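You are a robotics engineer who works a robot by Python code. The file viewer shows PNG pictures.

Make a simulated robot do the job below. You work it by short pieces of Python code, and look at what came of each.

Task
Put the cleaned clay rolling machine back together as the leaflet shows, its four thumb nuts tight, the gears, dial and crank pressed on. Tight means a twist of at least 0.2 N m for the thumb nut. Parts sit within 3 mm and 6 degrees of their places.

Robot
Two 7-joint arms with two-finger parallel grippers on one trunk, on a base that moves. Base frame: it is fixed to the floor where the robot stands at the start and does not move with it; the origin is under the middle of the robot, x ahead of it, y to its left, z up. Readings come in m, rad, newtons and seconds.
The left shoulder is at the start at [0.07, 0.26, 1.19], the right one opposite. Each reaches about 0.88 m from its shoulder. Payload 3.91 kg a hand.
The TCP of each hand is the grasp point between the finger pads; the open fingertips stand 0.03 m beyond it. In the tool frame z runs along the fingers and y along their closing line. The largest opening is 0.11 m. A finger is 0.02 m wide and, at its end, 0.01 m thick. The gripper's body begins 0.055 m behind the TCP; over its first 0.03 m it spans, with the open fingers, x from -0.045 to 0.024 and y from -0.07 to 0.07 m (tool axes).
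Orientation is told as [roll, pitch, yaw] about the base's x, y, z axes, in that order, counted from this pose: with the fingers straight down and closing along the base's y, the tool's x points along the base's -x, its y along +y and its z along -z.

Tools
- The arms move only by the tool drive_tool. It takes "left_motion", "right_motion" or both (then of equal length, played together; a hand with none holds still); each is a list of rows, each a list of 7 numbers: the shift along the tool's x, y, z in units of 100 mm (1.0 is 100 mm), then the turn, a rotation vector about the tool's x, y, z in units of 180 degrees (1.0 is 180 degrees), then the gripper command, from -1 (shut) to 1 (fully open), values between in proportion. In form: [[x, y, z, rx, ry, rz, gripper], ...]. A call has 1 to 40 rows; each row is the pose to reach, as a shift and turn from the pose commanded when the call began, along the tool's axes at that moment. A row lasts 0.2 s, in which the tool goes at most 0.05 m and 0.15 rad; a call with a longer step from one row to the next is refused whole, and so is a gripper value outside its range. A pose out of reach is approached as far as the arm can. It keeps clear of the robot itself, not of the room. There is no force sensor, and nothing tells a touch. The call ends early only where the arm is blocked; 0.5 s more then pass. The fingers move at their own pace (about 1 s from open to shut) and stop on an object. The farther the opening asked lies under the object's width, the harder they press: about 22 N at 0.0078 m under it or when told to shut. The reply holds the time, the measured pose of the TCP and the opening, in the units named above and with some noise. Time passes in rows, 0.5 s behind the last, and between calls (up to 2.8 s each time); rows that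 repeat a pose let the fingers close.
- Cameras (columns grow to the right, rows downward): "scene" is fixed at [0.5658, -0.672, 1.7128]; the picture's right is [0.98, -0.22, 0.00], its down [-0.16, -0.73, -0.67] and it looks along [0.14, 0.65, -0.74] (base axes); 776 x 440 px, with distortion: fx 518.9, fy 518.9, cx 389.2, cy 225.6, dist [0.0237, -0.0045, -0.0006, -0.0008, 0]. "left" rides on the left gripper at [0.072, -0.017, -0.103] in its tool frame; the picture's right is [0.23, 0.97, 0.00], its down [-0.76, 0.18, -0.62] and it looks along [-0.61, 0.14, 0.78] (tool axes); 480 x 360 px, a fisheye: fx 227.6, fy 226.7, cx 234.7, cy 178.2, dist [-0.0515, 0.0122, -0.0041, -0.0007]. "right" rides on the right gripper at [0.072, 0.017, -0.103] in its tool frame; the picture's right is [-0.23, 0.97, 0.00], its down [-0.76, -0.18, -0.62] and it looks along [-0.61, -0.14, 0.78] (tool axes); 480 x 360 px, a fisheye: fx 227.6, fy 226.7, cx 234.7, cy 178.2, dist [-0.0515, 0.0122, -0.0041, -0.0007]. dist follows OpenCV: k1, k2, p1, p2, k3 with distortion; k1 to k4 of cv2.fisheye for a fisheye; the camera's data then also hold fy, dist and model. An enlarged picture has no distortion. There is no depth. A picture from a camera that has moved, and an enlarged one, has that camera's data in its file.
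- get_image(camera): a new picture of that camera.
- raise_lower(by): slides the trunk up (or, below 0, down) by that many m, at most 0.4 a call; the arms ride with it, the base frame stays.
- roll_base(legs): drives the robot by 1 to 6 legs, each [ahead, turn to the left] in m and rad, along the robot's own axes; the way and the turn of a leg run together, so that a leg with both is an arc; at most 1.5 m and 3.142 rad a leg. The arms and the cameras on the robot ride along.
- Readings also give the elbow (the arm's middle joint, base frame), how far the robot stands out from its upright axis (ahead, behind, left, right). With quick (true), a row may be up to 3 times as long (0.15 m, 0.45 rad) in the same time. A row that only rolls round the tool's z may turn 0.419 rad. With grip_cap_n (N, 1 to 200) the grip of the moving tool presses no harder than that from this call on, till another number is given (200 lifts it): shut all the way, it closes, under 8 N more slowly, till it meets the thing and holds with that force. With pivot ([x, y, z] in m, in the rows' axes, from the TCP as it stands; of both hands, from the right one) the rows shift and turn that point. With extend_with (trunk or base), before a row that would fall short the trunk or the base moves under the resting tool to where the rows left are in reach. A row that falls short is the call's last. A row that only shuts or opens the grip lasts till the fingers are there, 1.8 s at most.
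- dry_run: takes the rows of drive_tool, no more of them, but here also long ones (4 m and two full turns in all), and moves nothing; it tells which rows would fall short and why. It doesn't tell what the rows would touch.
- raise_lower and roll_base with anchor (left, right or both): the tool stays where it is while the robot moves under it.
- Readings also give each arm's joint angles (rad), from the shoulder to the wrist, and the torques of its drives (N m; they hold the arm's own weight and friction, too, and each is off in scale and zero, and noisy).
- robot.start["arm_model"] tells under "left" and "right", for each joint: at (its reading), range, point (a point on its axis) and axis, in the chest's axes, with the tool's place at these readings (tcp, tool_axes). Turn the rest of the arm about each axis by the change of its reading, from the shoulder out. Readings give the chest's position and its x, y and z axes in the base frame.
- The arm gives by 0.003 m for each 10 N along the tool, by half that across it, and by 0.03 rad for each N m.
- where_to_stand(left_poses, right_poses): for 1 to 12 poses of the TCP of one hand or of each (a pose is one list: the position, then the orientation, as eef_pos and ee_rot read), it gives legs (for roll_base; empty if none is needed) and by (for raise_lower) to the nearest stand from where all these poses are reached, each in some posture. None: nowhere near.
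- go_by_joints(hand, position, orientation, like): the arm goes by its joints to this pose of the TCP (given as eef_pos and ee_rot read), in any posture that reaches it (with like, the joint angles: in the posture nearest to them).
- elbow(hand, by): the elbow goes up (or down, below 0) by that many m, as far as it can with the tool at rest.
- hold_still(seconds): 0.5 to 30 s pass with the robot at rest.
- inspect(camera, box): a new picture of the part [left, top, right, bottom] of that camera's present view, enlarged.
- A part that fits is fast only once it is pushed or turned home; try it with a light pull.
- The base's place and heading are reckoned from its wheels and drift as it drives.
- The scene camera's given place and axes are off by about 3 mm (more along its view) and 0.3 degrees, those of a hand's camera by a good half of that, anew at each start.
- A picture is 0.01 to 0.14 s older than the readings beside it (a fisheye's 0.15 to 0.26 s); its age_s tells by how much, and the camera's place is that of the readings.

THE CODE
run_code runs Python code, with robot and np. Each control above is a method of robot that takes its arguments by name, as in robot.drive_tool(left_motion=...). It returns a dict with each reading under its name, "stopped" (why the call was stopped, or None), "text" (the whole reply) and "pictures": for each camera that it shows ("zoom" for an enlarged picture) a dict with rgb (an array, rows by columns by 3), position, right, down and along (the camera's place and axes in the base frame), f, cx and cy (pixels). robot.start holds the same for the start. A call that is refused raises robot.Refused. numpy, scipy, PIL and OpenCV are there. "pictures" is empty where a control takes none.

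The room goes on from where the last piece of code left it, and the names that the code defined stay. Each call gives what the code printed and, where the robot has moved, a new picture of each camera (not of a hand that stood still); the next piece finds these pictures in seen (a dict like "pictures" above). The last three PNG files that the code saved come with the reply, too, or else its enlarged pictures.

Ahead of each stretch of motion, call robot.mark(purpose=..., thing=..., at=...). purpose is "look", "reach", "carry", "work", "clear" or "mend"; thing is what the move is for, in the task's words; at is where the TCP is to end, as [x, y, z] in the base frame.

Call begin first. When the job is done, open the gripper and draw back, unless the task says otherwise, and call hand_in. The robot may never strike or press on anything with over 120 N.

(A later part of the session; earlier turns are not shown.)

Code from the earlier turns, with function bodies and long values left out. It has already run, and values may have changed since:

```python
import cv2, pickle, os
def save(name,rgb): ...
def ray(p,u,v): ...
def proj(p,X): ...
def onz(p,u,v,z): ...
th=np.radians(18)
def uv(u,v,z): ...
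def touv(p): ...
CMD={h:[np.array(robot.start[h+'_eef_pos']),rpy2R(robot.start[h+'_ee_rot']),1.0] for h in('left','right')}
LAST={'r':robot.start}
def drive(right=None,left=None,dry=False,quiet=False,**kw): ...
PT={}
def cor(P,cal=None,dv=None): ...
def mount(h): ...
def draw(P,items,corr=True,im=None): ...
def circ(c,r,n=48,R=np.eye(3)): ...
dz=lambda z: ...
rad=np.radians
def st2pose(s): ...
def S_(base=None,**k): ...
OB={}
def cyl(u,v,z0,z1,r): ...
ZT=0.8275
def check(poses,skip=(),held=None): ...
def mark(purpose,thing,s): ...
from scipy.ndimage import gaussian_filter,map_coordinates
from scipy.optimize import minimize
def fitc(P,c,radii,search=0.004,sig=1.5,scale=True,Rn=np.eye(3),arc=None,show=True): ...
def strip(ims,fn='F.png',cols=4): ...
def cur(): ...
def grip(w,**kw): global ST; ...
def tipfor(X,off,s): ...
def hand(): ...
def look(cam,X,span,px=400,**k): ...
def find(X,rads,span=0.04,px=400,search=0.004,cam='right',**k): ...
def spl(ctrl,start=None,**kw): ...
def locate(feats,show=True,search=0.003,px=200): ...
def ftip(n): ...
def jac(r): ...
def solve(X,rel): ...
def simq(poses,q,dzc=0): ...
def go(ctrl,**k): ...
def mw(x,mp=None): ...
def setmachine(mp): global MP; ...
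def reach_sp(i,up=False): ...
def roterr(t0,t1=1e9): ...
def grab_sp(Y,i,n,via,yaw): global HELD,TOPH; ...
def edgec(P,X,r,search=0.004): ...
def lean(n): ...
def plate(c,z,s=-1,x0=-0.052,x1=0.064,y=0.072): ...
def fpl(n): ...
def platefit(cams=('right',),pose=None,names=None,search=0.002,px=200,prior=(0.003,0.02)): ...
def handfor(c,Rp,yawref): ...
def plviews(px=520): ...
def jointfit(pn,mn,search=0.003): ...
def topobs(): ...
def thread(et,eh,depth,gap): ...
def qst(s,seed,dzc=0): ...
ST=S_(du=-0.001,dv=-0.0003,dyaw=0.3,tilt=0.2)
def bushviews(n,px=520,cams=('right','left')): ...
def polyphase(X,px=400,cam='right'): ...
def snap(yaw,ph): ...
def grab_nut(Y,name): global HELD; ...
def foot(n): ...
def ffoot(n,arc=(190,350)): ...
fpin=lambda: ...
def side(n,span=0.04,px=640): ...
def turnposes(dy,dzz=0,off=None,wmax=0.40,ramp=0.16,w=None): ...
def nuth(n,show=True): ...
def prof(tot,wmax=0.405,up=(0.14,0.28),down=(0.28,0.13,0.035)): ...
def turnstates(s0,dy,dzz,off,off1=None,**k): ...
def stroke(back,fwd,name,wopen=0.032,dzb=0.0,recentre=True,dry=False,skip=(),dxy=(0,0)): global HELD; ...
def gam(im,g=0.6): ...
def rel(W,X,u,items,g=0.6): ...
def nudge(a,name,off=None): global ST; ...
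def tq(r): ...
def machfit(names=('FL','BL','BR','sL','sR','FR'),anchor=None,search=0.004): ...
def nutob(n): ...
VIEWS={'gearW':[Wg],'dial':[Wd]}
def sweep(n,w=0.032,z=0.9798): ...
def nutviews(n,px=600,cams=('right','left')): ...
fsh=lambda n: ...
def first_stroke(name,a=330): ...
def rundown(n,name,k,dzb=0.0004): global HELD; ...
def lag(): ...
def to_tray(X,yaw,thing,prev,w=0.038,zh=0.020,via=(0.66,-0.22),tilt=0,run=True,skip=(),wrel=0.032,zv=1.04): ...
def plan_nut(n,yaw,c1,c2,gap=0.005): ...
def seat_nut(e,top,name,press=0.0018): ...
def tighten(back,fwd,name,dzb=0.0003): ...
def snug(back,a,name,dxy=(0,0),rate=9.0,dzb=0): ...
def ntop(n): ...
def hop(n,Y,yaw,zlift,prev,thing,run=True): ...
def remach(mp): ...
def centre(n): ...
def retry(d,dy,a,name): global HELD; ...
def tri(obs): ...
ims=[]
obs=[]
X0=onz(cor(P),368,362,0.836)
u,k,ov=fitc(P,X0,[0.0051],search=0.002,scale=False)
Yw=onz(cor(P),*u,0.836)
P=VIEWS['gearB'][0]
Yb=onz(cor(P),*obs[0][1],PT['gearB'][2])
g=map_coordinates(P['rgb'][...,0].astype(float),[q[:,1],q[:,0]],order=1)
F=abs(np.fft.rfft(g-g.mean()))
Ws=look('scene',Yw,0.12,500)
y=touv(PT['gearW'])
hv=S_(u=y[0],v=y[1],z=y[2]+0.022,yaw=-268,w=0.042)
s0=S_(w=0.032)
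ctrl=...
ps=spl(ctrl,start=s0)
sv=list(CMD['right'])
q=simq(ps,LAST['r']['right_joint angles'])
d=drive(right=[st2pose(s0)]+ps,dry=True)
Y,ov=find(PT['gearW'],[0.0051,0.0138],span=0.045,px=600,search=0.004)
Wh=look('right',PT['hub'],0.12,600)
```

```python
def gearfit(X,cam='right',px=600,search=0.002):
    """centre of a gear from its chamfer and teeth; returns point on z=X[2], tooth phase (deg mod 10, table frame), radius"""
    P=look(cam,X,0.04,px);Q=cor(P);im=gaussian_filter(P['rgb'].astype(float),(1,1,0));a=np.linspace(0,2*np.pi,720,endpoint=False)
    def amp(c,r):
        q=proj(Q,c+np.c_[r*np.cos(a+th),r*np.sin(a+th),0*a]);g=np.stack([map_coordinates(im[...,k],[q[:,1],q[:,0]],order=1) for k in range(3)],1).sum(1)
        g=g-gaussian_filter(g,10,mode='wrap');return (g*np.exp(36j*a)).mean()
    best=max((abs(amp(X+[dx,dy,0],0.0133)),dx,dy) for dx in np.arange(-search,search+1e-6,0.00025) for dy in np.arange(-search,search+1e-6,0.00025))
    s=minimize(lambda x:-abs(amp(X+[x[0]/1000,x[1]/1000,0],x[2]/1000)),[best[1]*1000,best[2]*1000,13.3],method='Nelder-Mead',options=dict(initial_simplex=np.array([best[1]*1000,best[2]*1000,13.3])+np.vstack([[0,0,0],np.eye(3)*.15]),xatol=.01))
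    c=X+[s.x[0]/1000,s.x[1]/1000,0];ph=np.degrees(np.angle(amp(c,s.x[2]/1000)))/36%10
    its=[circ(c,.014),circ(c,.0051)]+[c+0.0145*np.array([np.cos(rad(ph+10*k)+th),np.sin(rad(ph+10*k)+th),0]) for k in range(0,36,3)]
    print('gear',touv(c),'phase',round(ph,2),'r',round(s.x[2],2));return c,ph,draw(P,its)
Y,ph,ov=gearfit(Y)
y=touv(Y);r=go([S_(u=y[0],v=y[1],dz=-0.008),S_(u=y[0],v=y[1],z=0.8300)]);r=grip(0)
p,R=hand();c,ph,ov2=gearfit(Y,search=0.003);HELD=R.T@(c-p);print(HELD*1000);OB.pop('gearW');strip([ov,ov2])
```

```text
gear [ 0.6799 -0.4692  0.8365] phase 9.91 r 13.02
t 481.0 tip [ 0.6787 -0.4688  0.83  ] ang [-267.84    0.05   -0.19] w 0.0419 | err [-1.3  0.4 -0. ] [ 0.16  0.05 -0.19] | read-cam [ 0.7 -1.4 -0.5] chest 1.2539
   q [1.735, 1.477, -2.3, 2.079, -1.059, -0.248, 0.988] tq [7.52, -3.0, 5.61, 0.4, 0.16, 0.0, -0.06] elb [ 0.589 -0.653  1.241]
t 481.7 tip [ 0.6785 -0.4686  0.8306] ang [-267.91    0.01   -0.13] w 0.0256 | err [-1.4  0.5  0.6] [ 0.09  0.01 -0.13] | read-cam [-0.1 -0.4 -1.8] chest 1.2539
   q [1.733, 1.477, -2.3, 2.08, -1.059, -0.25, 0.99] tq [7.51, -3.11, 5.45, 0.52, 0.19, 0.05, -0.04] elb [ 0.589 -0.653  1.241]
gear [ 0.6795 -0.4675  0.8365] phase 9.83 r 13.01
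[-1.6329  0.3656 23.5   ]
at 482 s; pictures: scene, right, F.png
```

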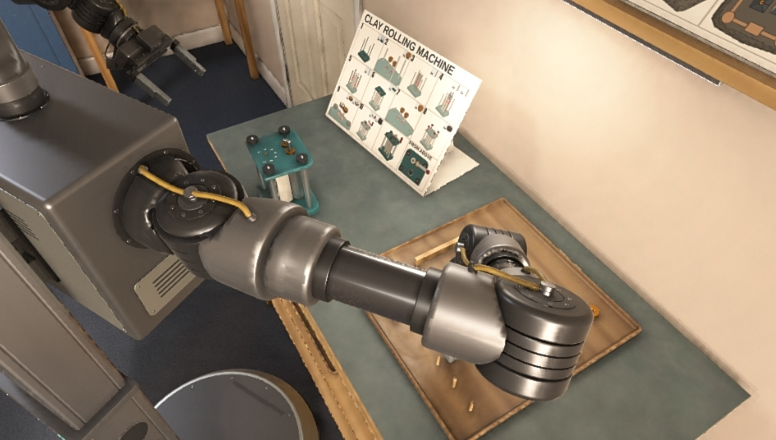

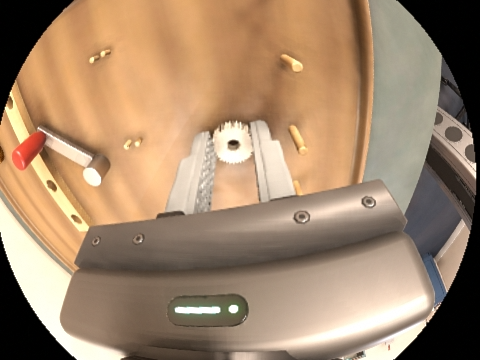

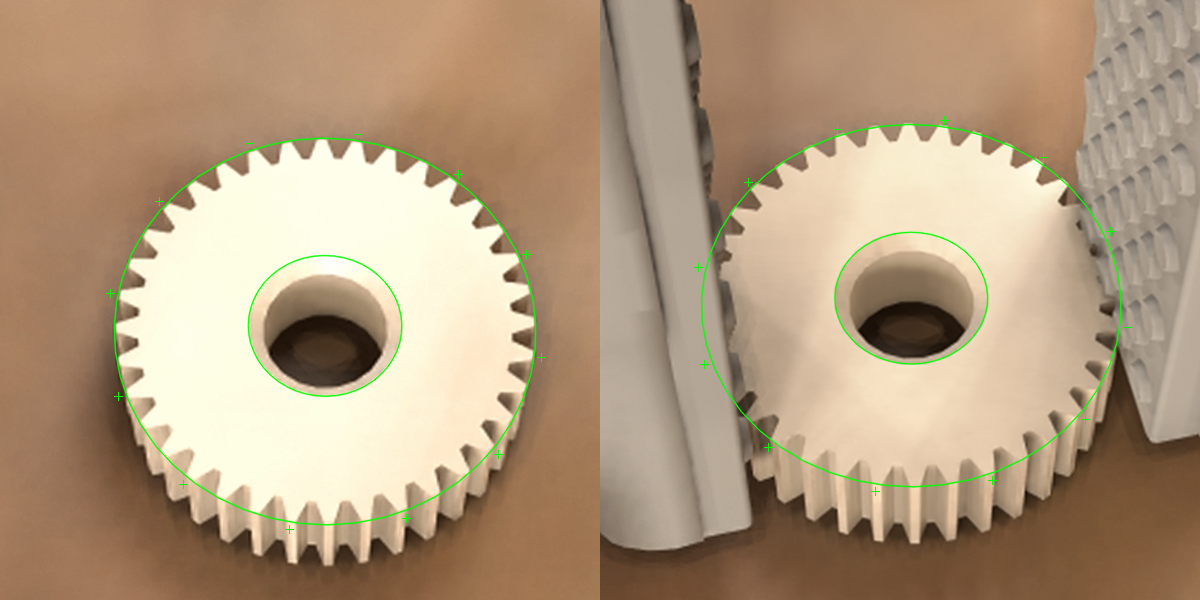

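```python
HG=0.009
hv=tipfor(PT['sL']+dz(HG+0.005),HELD,S_(yaw=-273))
ctrl=[S_(dz=0.045,dv=0.003),S_(u=0.72,v=-0.28,z=0.93),S_(u=0.66,v=-0.06,z=1.065,yaw=-271),S_(hv,dv=-0.012,z=1.06),hv]
ps=spl(ctrl);print(len(ps));check(ps,held=(HELD,HELD+[0,0,0.001],0.014,0.026))
q=simq(ps,LAST['r']['right_joint angles']);print('J2max',q[:,1].max(),np.round(q[-1],2));d=drive(right=ps,dry=True);assert 'every row' in d['text'] and q[:,1].max()<1.51
mark('carry','white gear',hv);r=go(ctrl,poses=ps)
def gearviews(n,px=600):
    p,R=hand();X=p+R@HELD;T=PT[n];B=T.copy();B[2]=0.9804
    it=[circ(X,.014),circ(X,.0051),circ(X-dz(HG),.014),(circ(T,.0025),(255,0,0)),(circ(T-dz(.0015),.004),(255,0,0)),(circ(B,.010),(255,0,0))]
    Ws=[look(c_,T+dz(0.002),0.05,px) for c_ in('right','left')];strip([draw(W,it) for W in Ws])
    for W in Ws: print('top',np.round(proj(cor(W),X),1),'tip',np.round(proj(cor(W),T),1),'bush',np.round(proj(cor(W),B),1))
    return Ws
Ws=gearviews('sL')
```

```text
19
clear {'pegs': (12.5, 'fing'), 'top': (15.1, 'held'), 'rR': (10.2, 'held'), 'uR': (15.9, 'held'), 'rL': (1.9, 'held'), 'uL': (11.5, 'held'), 'scL': (28.6, 'held'), 'nBL': (19.1, 'held'), 'BL': (27.7, 'held')}
J2max 1.4488652859842341 [ 1.84 -0.04 -1.92  1.64 -1.2   0.24  2.22  0.  ]
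dry 19 every row is in reach
t 486.0 tip [0.5943 0.081  0.9977] ang [-273.09    0.1     0.15] w 0.0256 | err [-0.7  0.8 -0.7] [-0.09  0.1   0.15] | read-cam [ 2.3 -0.3 -0.6] chest 1.2546
   q [1.908, -0.047, -1.937, 1.651, -1.166, 0.304, 2.243] tq [21.39, 3.01, 6.42, -3.4, 0.06, 0.15, -0.09] elb [ 0.654 -0.14   1.366]
top [318.1 239.7] tip [317.7 324.1] bush [317.4 379.3]
top [292.3 145.1] tip [292.6 306.1] bush [292.7 424.7]
at 486 s; pictures: scene, right, F.png
```

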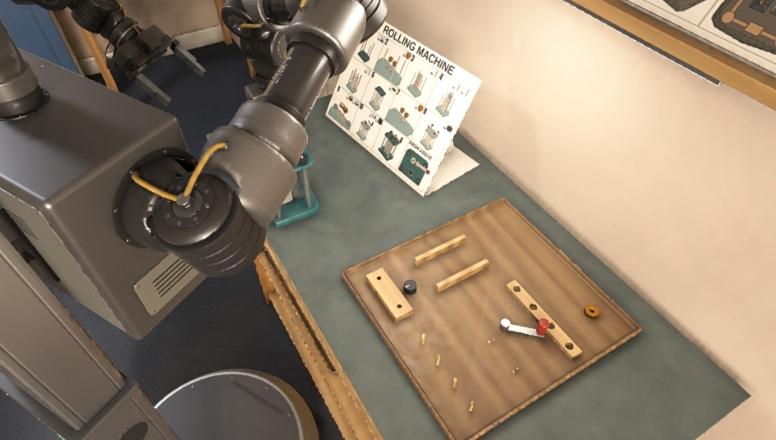

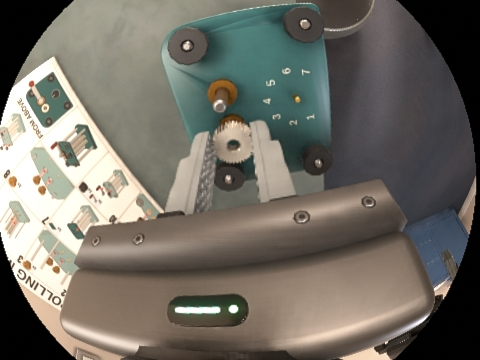

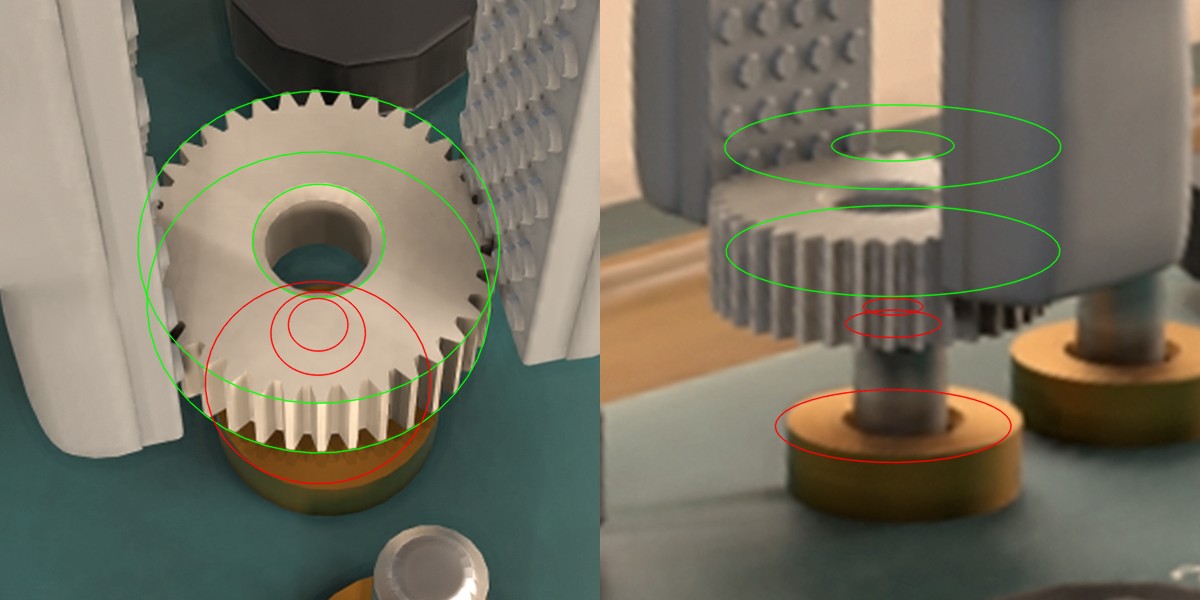

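```python
pt,Rt,ims=locate([ftip('FR'),ftip('BR'),ftip('FL'),fpin(),fsh('sR'),ftip('BL')],search=0.003)
for zz in(0.0235,0.0252,0.026):
    o=HELD+(HELD-mount('right')[0])*(zz-HELD[2])/(HELD[2]-mount('right')[0][2]);print(np.round(o*1000,2),'gear top - tip',np.round(touv(pt+Rt@o-PT['sL'])*1000,2))
X=solve(PT['sL'],[(Ws[0],(-8,-5)),(Ws[1],(-21,56))])
strip(ims,'G.png',6)
W=look('left',PT['sL']+dz(0.001),0.036,900);save('F.png',W['rgb'])
```

```text
true-cmd at tip [-0.85  1.26 -1.37] rot [-2.7 -7.2 -1.9] res [0.9 1.2 1.1 3.5 2.5 0.6]
[-1.63  0.37 23.5 ] gear top - tip [-0.89  1.27 12.63]
[-2.62  0.14 25.2 ] gear top - tip [-0.61  2.25 10.93]
[-3.09  0.04 26.  ] gear top - tip [-0.47  2.71 10.13]
d [ 0.05  2.72 -4.24] res [-0.05  0.08 -0.07 -0.08]
at 486 s; pictures: G.png, F.png
```

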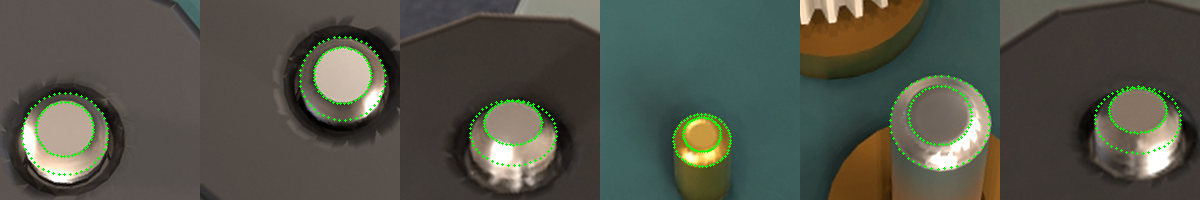

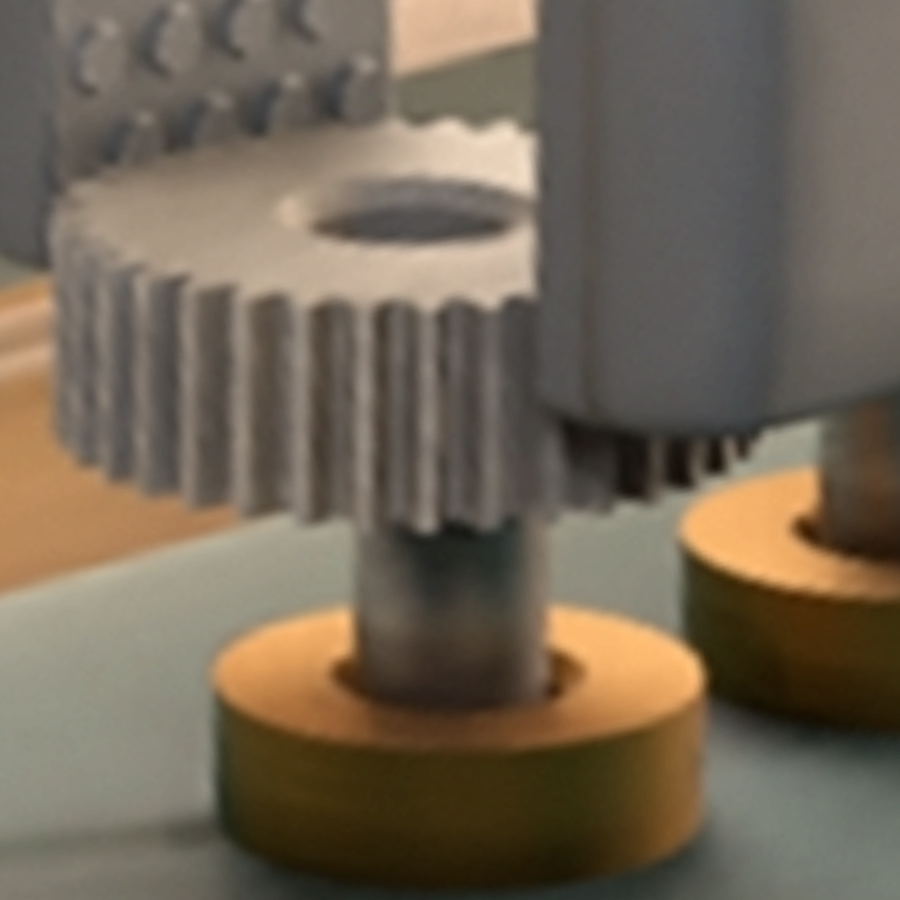

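```python
HELD=np.array([-0.0032,0.0,0.0262])
a=S_(d=[0.0003,-0.0027,0.0006]);b=S_(a,dz=-0.0006-0.0116-0.001)
mark('carry','white gear',b);r=go([S_(d=[0.0001,-0.0012,0.0012]),a,S_(a,dz=-0.001),S_(a,dz=-0.004),b],v0=0.0015,acc=0.001,vmax=0.005)
def seatview(n,px=700):
    B=PT[n].copy();B[2]=0.9804;W=look('left',B+dz(0.006),0.04,px);return W
W=seatview('sL');W2=look('right',PT['sL'],0.045,700);strip([W['rgb'],W2['rgb']])
```

```text
t 488.0 tip [0.595  0.0773 0.9858] ang [-272.96   -0.04    0.01] w 0.0256 | err [-0.3 -0.1 -0. ] [ 0.04 -0.04  0.01] | read-cam [ 0.4 -0.1 -0.8] chest 1.2547
   q [1.885, -0.038, -1.944, 1.662, -1.159, 0.278, 2.244] tq [20.19, 2.86, 5.24, -2.74, -0.05, 0.11, -0.1] elb [ 0.658 -0.141  1.363]
at 488 s; pictures: scene, right, F.png
```

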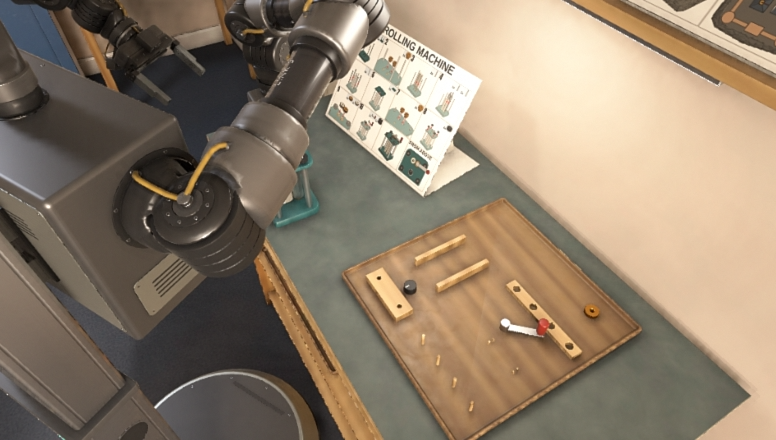

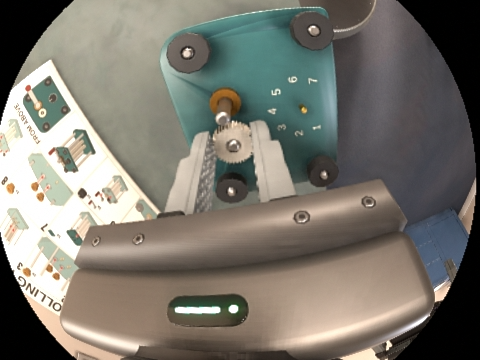

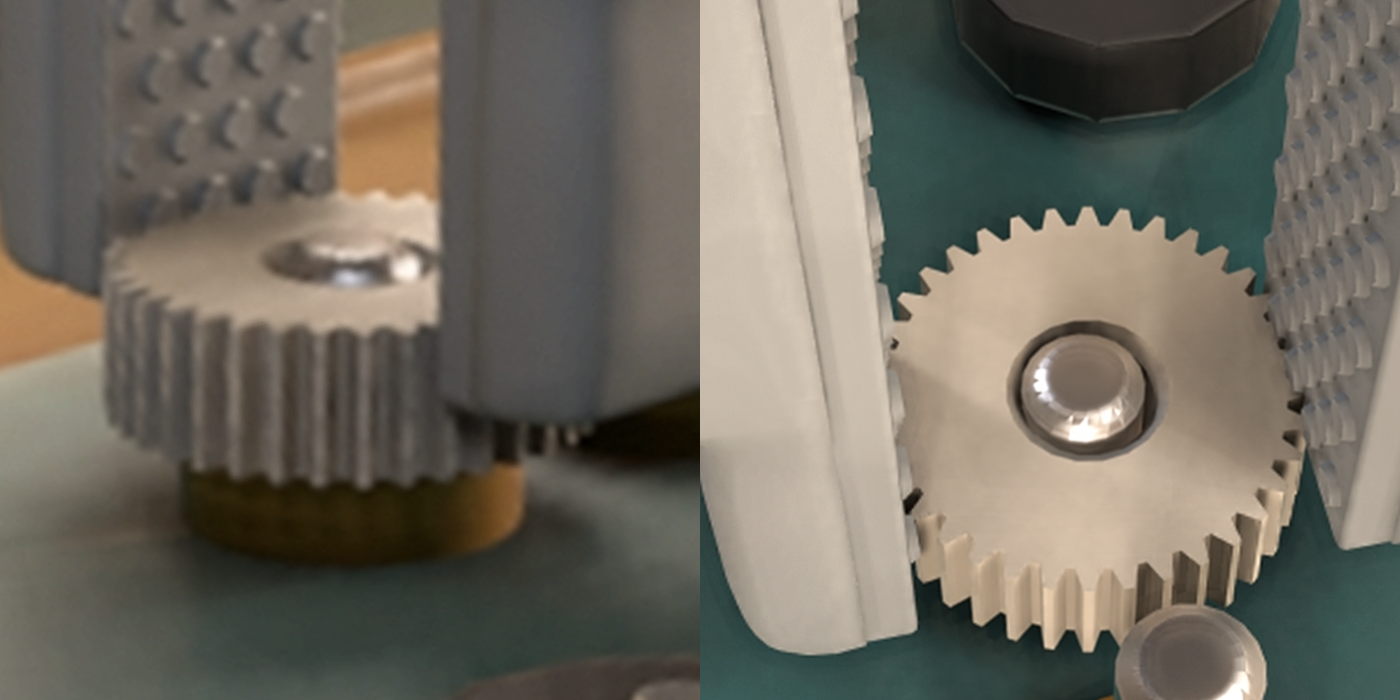

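```python
def tipover(n):
    p,R=hand();c,ph,ov=gearfit(p+R@HELD,search=0.003);P=look('right',c,0.02,500);Q=cor(P)
    u2,k2,ov2=fitc(P,c+dz(0.0012),[0.0025,(0.004,-0.0015)],search=0.0015,scale=False,sig=1.5)
    Jz=(proj(Q,c+dz(1e-3))-proj(Q,c));d=u2-proj(Q,c);print('tip over gear',round(d@Jz/(Jz@Jz),2),'side',round(d[0]/25,2),'held',np.round(R.T@(c-p)*1000,2));return draw(P,[circ(c,.0051)],im=ov2)
o0=tipover('sL');Z0=ST[2]
b=S_(dz=-0.0055);mark('work','white gear',b);r=go([b],v0=0.002,acc=0.001,vmax=0.003)
o1=tipover('sL');W=seatview('sL',500);strip([o0,o1,W['rgb']]);print(np.round(jac(r)[2],3))
```

```text
gear [0.5955 0.0807 0.9896] phase 5.05 r 13.34
tip over gear 1.77 side -0.31 held [-3.2  0.  26.2]
t 489.0 tip [0.5949 0.0779 0.986 ] ang [-272.99   -0.2     0.31] w 0.0256 | err [-0.4  0.5  5.7] [ 0.01 -0.2   0.31] | read-cam [ 0.3  0.  -1.1] chest 1.2538
   q [1.883, -0.04, -1.944, 1.658, -1.159, 0.274, 2.244] tq [15.57, 1.18, 3.08, -1.92, -0.01, 0.04, -0.03] elb [ 0.66  -0.139  1.361]
gear [0.5955 0.0807 0.9841] phase 4.88 r 13.34
tip over gear 0.69 side -0.02 held [-3.28 -0.04 26.2 ]
[ 0.413  0.082  0.235 -0.085  0.    -0.001 -0.   ]
at 489 s; pictures: scene, F.png
```

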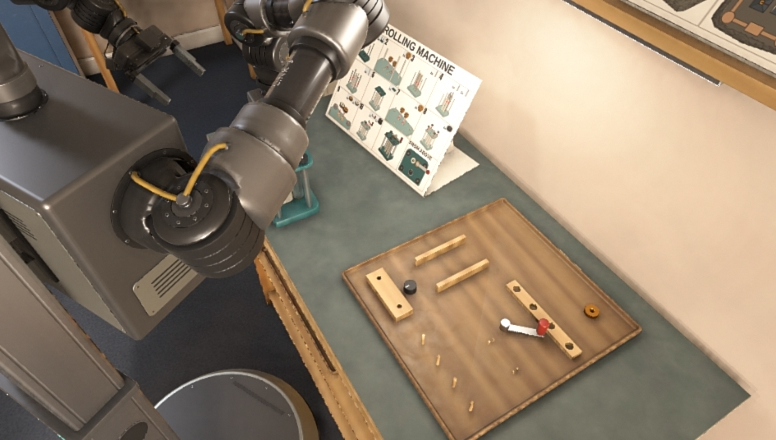

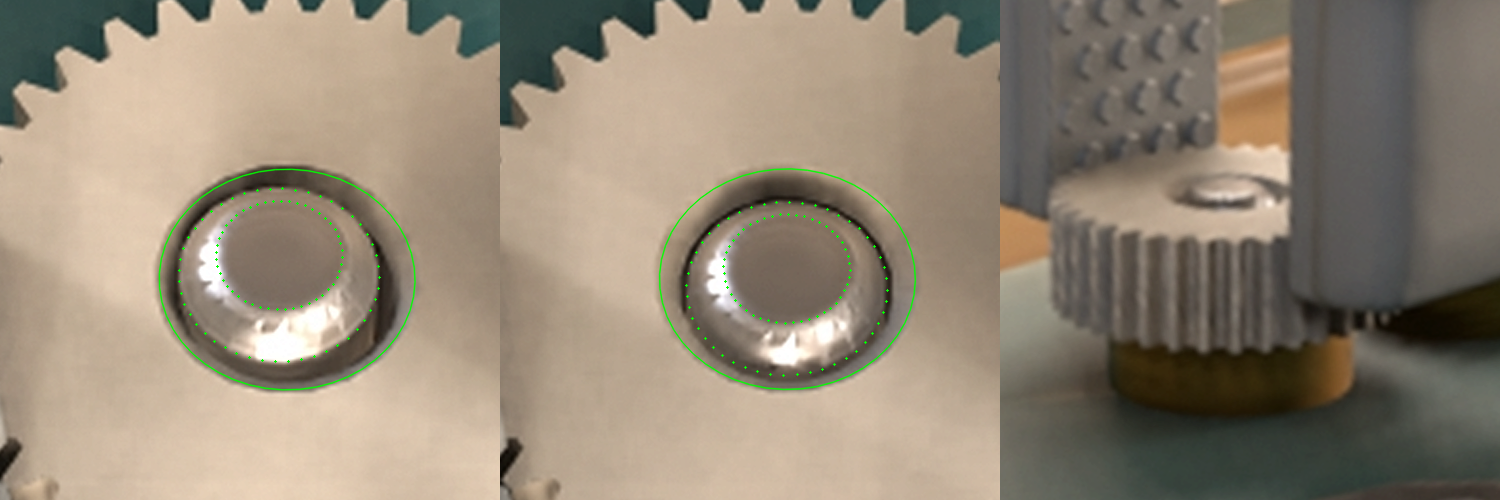

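```python
b=S_(z=Z0+0.0030);mark('work','white gear',b);r=go([b],v0=0.003,acc=0.002,vmax=0.005)
o1=tipover('sL');W=seatview('sL',500);strip([o1,W['rgb']])
```

```text
t 490.2 tip [0.5949 0.0778 0.9868] ang [-272.96    0.07    0.2 ] w 0.0256 | err [-0.4  0.4 -2. ] [0.04 0.07 0.2 ] | read-cam [ 1.9 -1.5 -1.1] chest 1.2546
   q [1.887, -0.038, -1.941, 1.662, -1.164, 0.279, 2.244] tq [22.03, 2.13, 6.64, -3.3, -0.02, 0.09, -0.07] elb [ 0.657 -0.143  1.36 ]
gear [0.5955 0.0808 0.9926] phase 4.91 r 13.35
tip over gear 0.64 side -0.02 held [-3.32 -0.06 26.2 ]
at 490 s; pictures: scene, F.png
```

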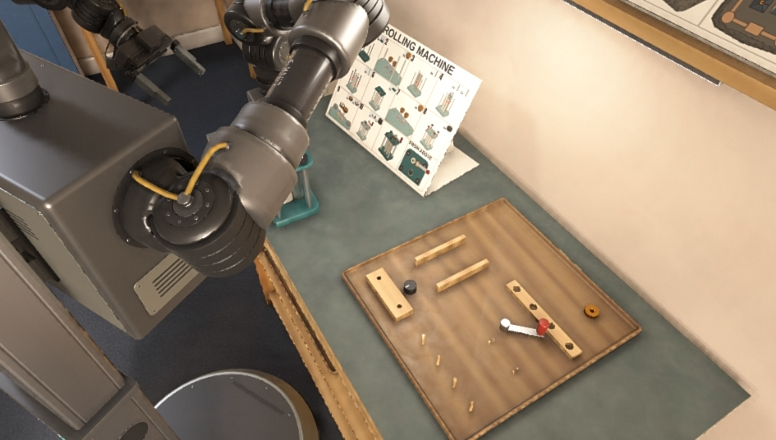

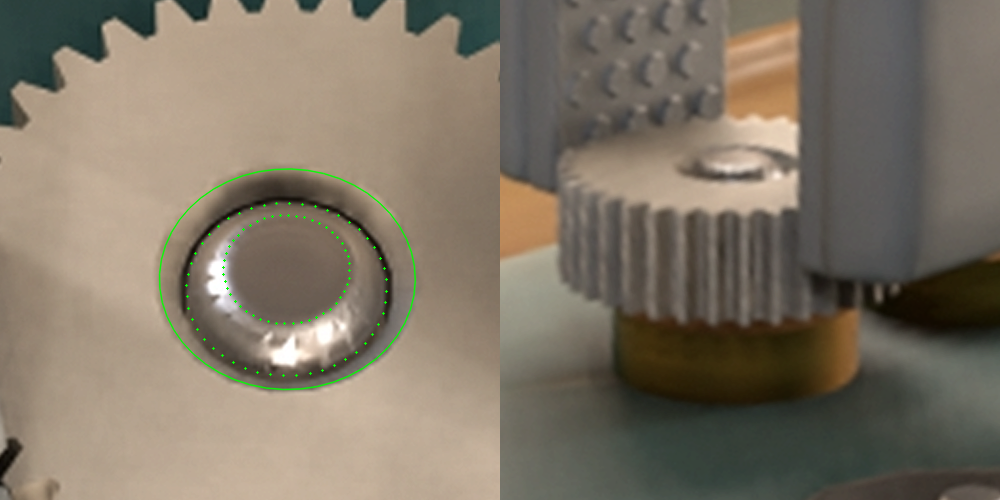

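```python
y=touv(PT['gearB'])
for yaw,tilt in[(-273,0),(-330,0),(-360,0),(-360,-3),(-360,-6)]:
    hv=S_(u=y[0],v=y[1],z=0.8290,yaw=yaw,tilt=tilt,w=0.042)
    ps=[st2pose(S_(dz=0.06)),st2pose(S_(hv,u=0.8,v=-0.3,z=1.0,yaw=(yaw-273)/2)),st2pose(S_(hv,dz=0.05)),st2pose(hv)]
    print(yaw,tilt,np.round(simq(ps,LAST['r']['right_joint angles'])[-1],3));drive(right=ps,dry=True)
```

```text
-273 0 [ 1.328  0.768 -2.556  0.367 -0.687  0.894  0.689  0.   ]
dry 4 every row is in reach
-330 0 [ 1.301  0.752 -2.534  0.308 -0.719  0.918  1.648  0.   ]
dry 4 every row is in reach
-360 0 [ 1.291  0.746 -2.53   0.288 -0.727  0.928  2.162  0.   ]
dry 4 every row is in reach
-360 -3 [ 1.35   0.829 -2.329  0.453 -0.835  0.676  2.043  0.   ]
dry 4 every row is in reach
-360 -6 [ 1.397  0.922 -2.244  0.641 -0.818  0.496  2.06   0.   ]
dry 4 every row is in reach
at 490 s; pictures: scene
```

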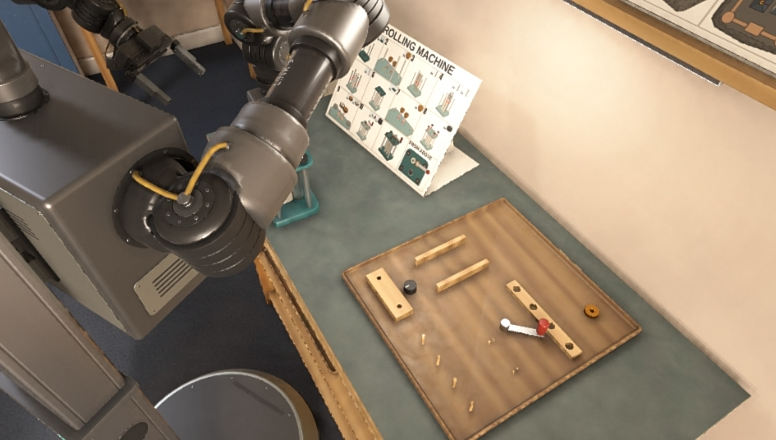

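```python
a=touv(PT['sL']);OB['gW']=cyl(a[0],a[1],0.9804,0.9905,0.014)
s1=S_(dz=-0.0018);s0=S_(s1,w=0.036)
hv=S_(u=y[0],v=y[1],z=y[2]+0.022,yaw=-273,w=0.042)
ctrl=[S_(s0,dz=0.045),S_(s0,z=1.06,dv=-0.06,du=0.04,w=0.042),S_(hv,u=0.83,v=-0.3,z=1.0),S_(hv,du=-0.01,dv=0.01,z=0.92),hv]
ps=spl(ctrl,start=s0);print(len(ps));sv=list(CMD['right']);CMD['right']=list(st2pose(s0));check(ps);CMD['right']=sv
q=simq(ps,LAST['r']['right_joint angles']);print('J2max',q[:,1].max(),np.round(q[-1],2));d=drive(right=[st2pose(s0)]+ps,dry=True);assert 'every row' in d['text']
mark('clear','white gear',s0);go([s0],poses=[st2pose(s1),st2pose(s1),st2pose(s0)])
mark('reach','brass gear',hv);r=go(ctrl)
Y,ph,ov=gearfit(PT['gearB'],search=0.005)
Wl=look('left',PT['sL']-dz(0.004),0.05,600)
strip([ov,Wl['rgb']])
```

```text
22
clear {'scR': (29.8, 'tip'), 'scL': (27.3, 'tip'), 'rL': (15.1, 'tip'), 'rR': (16.8, 'tip'), 'top': (18.1, 'tip'), 'dpin': (24.1, 'tip'), 'uR': (17.0, 'tip'), 'uL': (14.5, 'tip'), 'nBL': (23.1, 'tip'), 'gW': (4.1, 'tip'), 'gearB': (21.8, 'tip')}
J2max 0.990078190980049 [ 1.46  0.82 -2.56  0.5  -0.78  0.82  0.63  0.  ]
dry 23 every row is in reach
t 491.2 tip [0.5961 0.078  0.9861] ang [-273.04    0.17    0.17] w 0.0355 | err [ 0.8  0.6 -0.9] [-0.04  0.17  0.17] | read-cam [-1.7 -0.6 -1. ] chest 1.2546
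   q [1.885, -0.042, -1.943, 1.658, -1.166, 0.278, 2.244] tq [21.54, 3.04, 6.56, -2.87, 0.06, 0.0, -0.01] elb [ 0.658 -0.139  1.361]
t 496.6 tip [ 0.9628 -0.5318  0.8599] ang [-273.03    0.14    0.09] w 0.0418 | err [-0.5  0.2  1.4] [-0.03  0.14  0.09] | read-cam [ 2.7 -0.3 -0.8] chest 1.2565
   q [1.443, 0.791, -2.423, 0.367, -1.002, 0.801, 0.414] tq [19.41, 2.08, 0.48, -6.18, 0.18, 0.1, -0.03] elb [ 0.723 -0.444  1.197]
gear [ 0.962  -0.5327  0.8365] phase 5.77 r 13.16
at 497 s; pictures: scene, right, F.png
```

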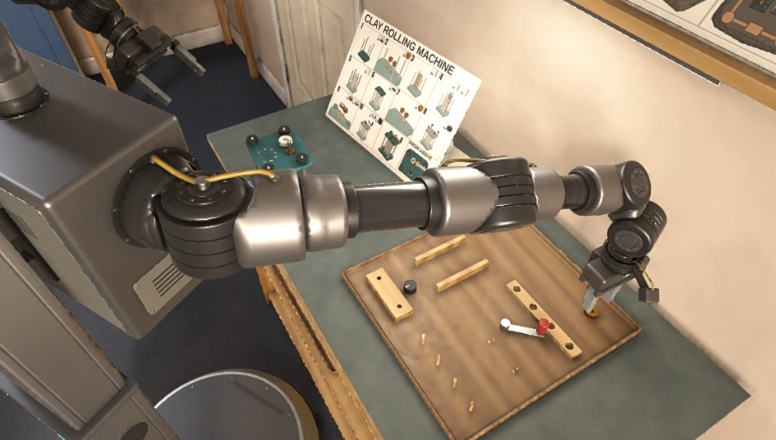

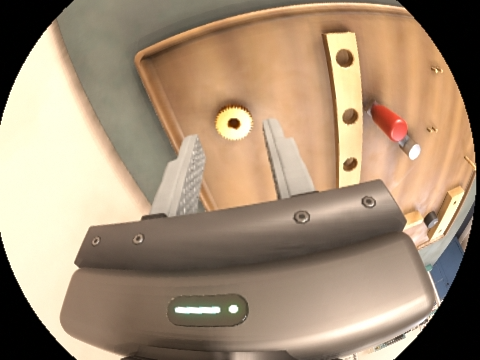

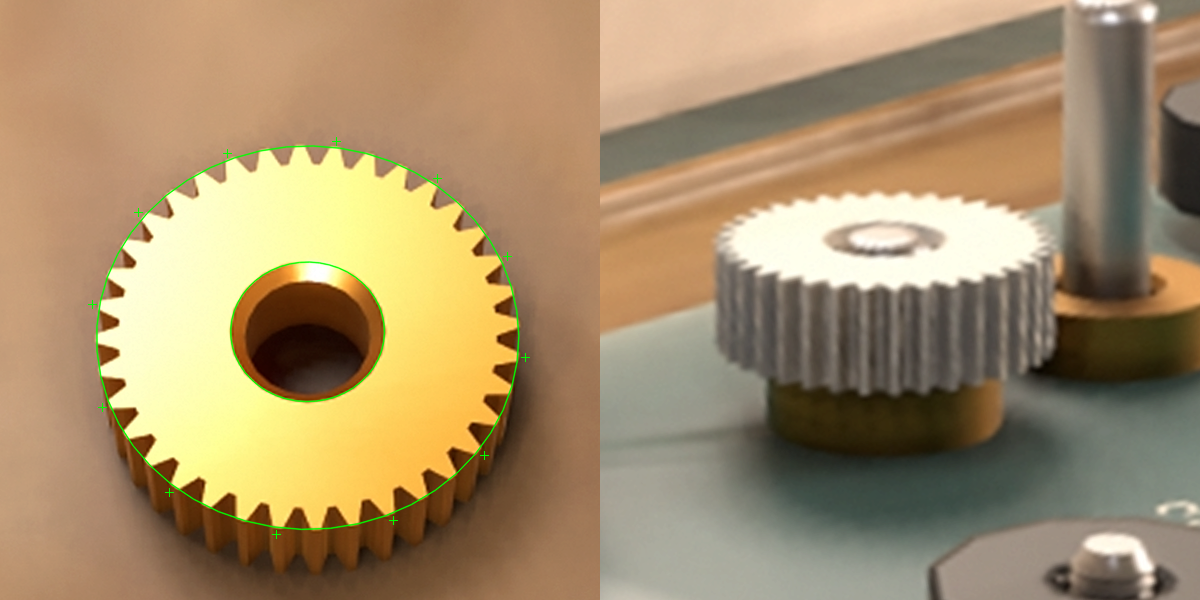

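```python
VIEWS['hub'].append(look('right',uv(0.815,-0.493,0.85),0.12,600))
y=touv(Y);r=go([S_(u=y[0],v=y[1],dz=-0.008),S_(u=y[0],v=y[1],z=0.8297)]);r=grip(0)
p,R=hand();c,phB,ov2=gearfit(Y,search=0.003);HELD=R.T@(c-p);print(HELD*1000);OB.pop('gearB');strip([ov2,VIEWS['hub'][1]['rgb']])
```

```text
t 497.6 tip [ 0.9616 -0.5324  0.8304] ang [-272.97    0.15    0.12] w 0.0418 | err [-0.4  0.3  0.7] [0.03 0.15 0.12] | read-cam [-0.4 -2.  -0.6] chest 1.2565
   q [1.363, 0.771, -2.445, 0.33, -0.895, 0.846, 0.49] tq [19.42, 3.71, 0.2, -6.36, 0.22, 0.12, -0.02] elb [ 0.718 -0.441  1.174]
t 498.4 tip [ 0.9607 -0.5327  0.8308] ang [-273.02    0.04    0.12] w 0.0255 | err [-1.3 -0.1  1.1] [-0.02  0.04  0.12] | read-cam [ 2.7 -0.9 -0.8] chest 1.2565
   q [1.361, 0.773, -2.447, 0.328, -0.894, 0.848, 0.492] tq [19.9, 4.39, 0.36, -6.01, 0.1, -0.02, -0.04] elb [ 0.718 -0.441  1.174]
gear [ 0.9615 -0.5333  0.8365] phase 5.67 r 12.97
[ 0.6234  0.4574 23.2   ]
at 498 s; pictures: scene, right, F.png
```

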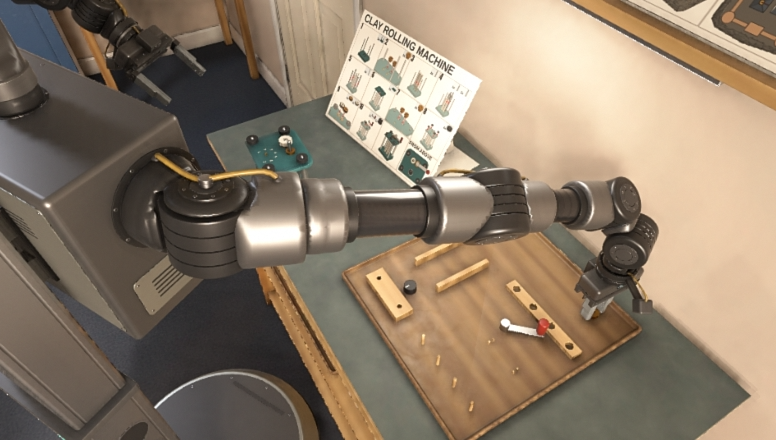

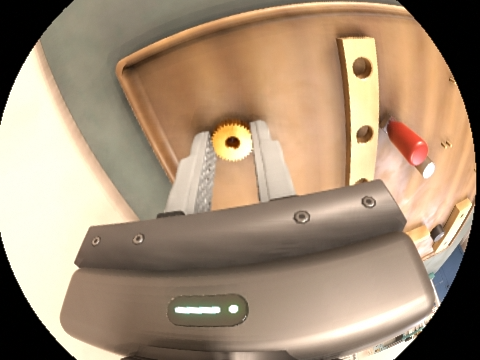

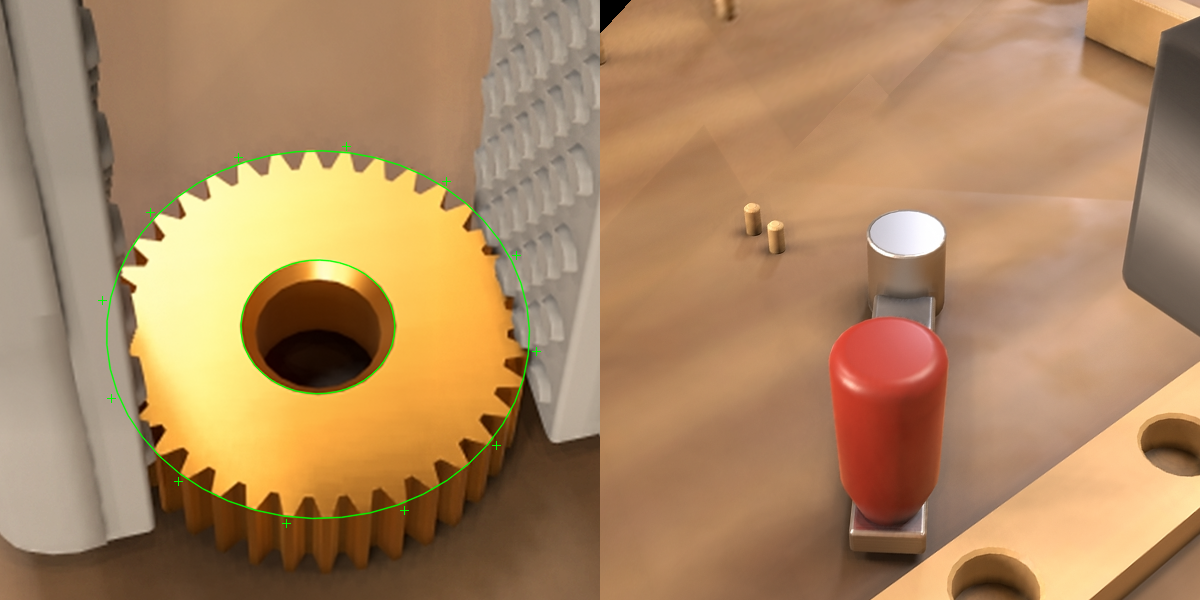

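```python
def alongray(o,zz): c=mount('right')[0];return o+(o-c)*(zz-o[2])/(o[2]-c[2])
HELD=alongray(HELD,0.025);print(HELD*1000)
hv=tipfor(PT['sR']+dz(HG+0.006),HELD,S_(yaw=-274.8))+np.array([0.0005,-0.0012,0.001,0,0,0,0])
ctrl=[S_(dz=0.06,du=-0.003),S_(u=0.85,v=-0.36,z=0.99),S_(u=0.68,v=-0.08,z=1.075,yaw=-274),S_(hv,dv=-0.008,z=1.065),hv]
ps=spl(ctrl);print(len(ps));check(ps,held=(HELD,HELD+[0,0,0.001],0.014,0.026))
q=simq(ps,LAST['r']['right_joint angles']);print('J2max',q[:,1].max(),np.round(q[-1],2));d=drive(right=ps,dry=True);assert 'every row' in d['text'] and q[:,1].max()<1.45
mark('carry','brass gear',hv);r=go(ctrl,poses=ps)
Ws=gearviews('sR')
pt,Rt,ims=locate([ftip('FR'),ftip('BR'),ftip('FL'),fpin()],search=0.003)
print('gear top - tip',np.round(touv(pt+Rt@HELD-PT['sR'])*1000,2));strip(ims,'G.png',6)
```

```text
[-0.3971  0.2236 25.    ]
22
clear {'rimB': (27.4, 'tip'), 'nBR': (29.7, 'held'), 'rR': (3.6, 'held'), 'uR': (28.1, 'held'), 'gW': (21.0, 'held'), 'rL': (29.6, 'held')}
J2max 1.0883624462033976 [ 1.77  0.05 -1.74  1.74 -1.38  0.18  2.26  0.  ]
dry 22 every row is in reach
t 503.2 tip [0.5948 0.0551 1.0167] ang [-275.08    0.07    0.02] w 0.0255 | err [ 0.9  2.9 -0.9] [-0.28  0.07  0.02] | read-cam [ 1.6 -1.4 -1.2] chest 1.256
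   q [1.951, 0.028, -1.915, 1.77, -1.171, 0.309, 2.32] tq [20.47, 3.16, 6.4, -3.09, 0.18, -0.02, -0.02] elb [ 0.665 -0.164  1.388]
top [329.5 239.9] tip [317.6 324.1] bush [316.3 449.1]
top [294.4 118.8] tip [290.3 308.3] bush [290.7 606.7]
true-cmd at tip [1.24 2.25 0.7 ] rot [-0.8 -1.4 -5.6] res [1.1 0.2 0.8 2.2]
gear top - tip [ 1.73  1.05 16.7 ]
at 503 s; pictures: scene, right, F.png, G.png
```

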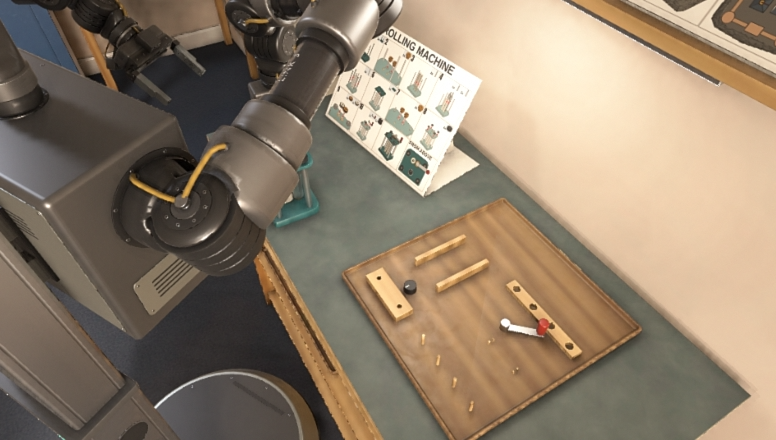

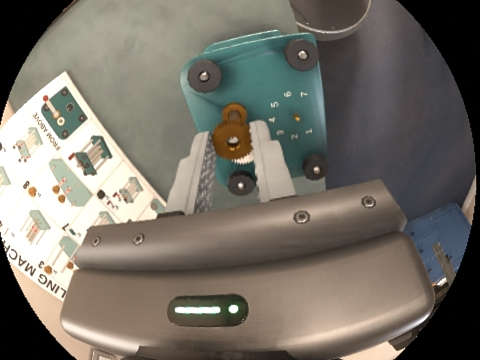

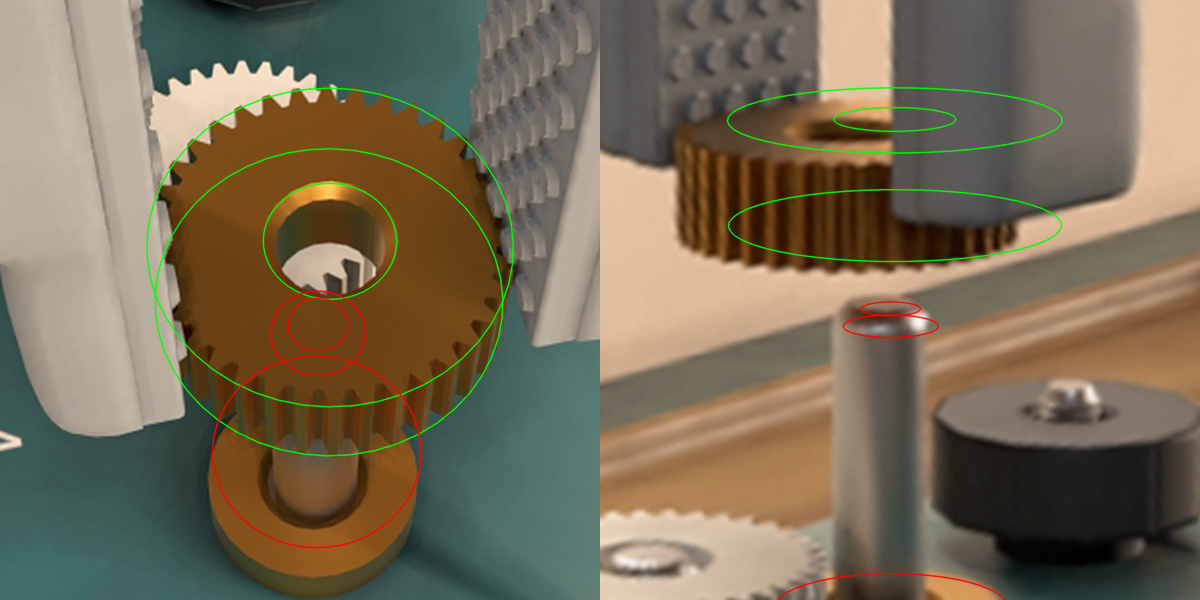

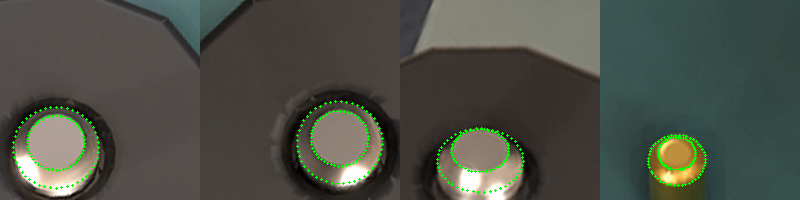

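```python
p,R=hand();X=solve(p+R@HELD,[(Ws[0],(2,-33)),(Ws[1],(-39,13))]);print(np.round(touv(X-PT['sR'])*1000,2))
```

```text
d [ 1.32  3.28 -0.82] res [ 0.11 -0.13  0.18  0.06]
[ 1.82  2.08 15.18]
at 503 s; pictures: none, as the robot has not moved
```

```python
HELD=alongray(HELD,0.026)
a=S_(d=[-0.0018,-0.0018,-0.002]);b=S_(a,z=ST[2]-0.0322)
mark('carry','brass gear',b);r=go([a,S_(a,dz=-0.002),S_(a,dz=-0.008),b],v0=0.002,acc=0.001,vmax=0.007)
W=seatview('sR');W2=look('right',PT['sR']-dz(0.014),0.05,700);strip([W['rgb'],W2['rgb']])
```

```text
t 505.5 tip [0.5927 0.0523 0.9856] ang [-275.07    0.05   -0.02] w 0.0255 | err [0.6 1.9 0.2] [-0.27  0.05 -0.02] | read-cam [ 0.3 -1.4 -2.6] chest 1.2532
   q [1.908, 0.016, -1.958, 1.777, -1.131, 0.255, 2.332] tq [20.56, 2.56, 6.12, -2.58, 0.19, 0.25, 0.0] elb [ 0.667 -0.159  1.366]
at 505 s; pictures: scene, right, F.png
```

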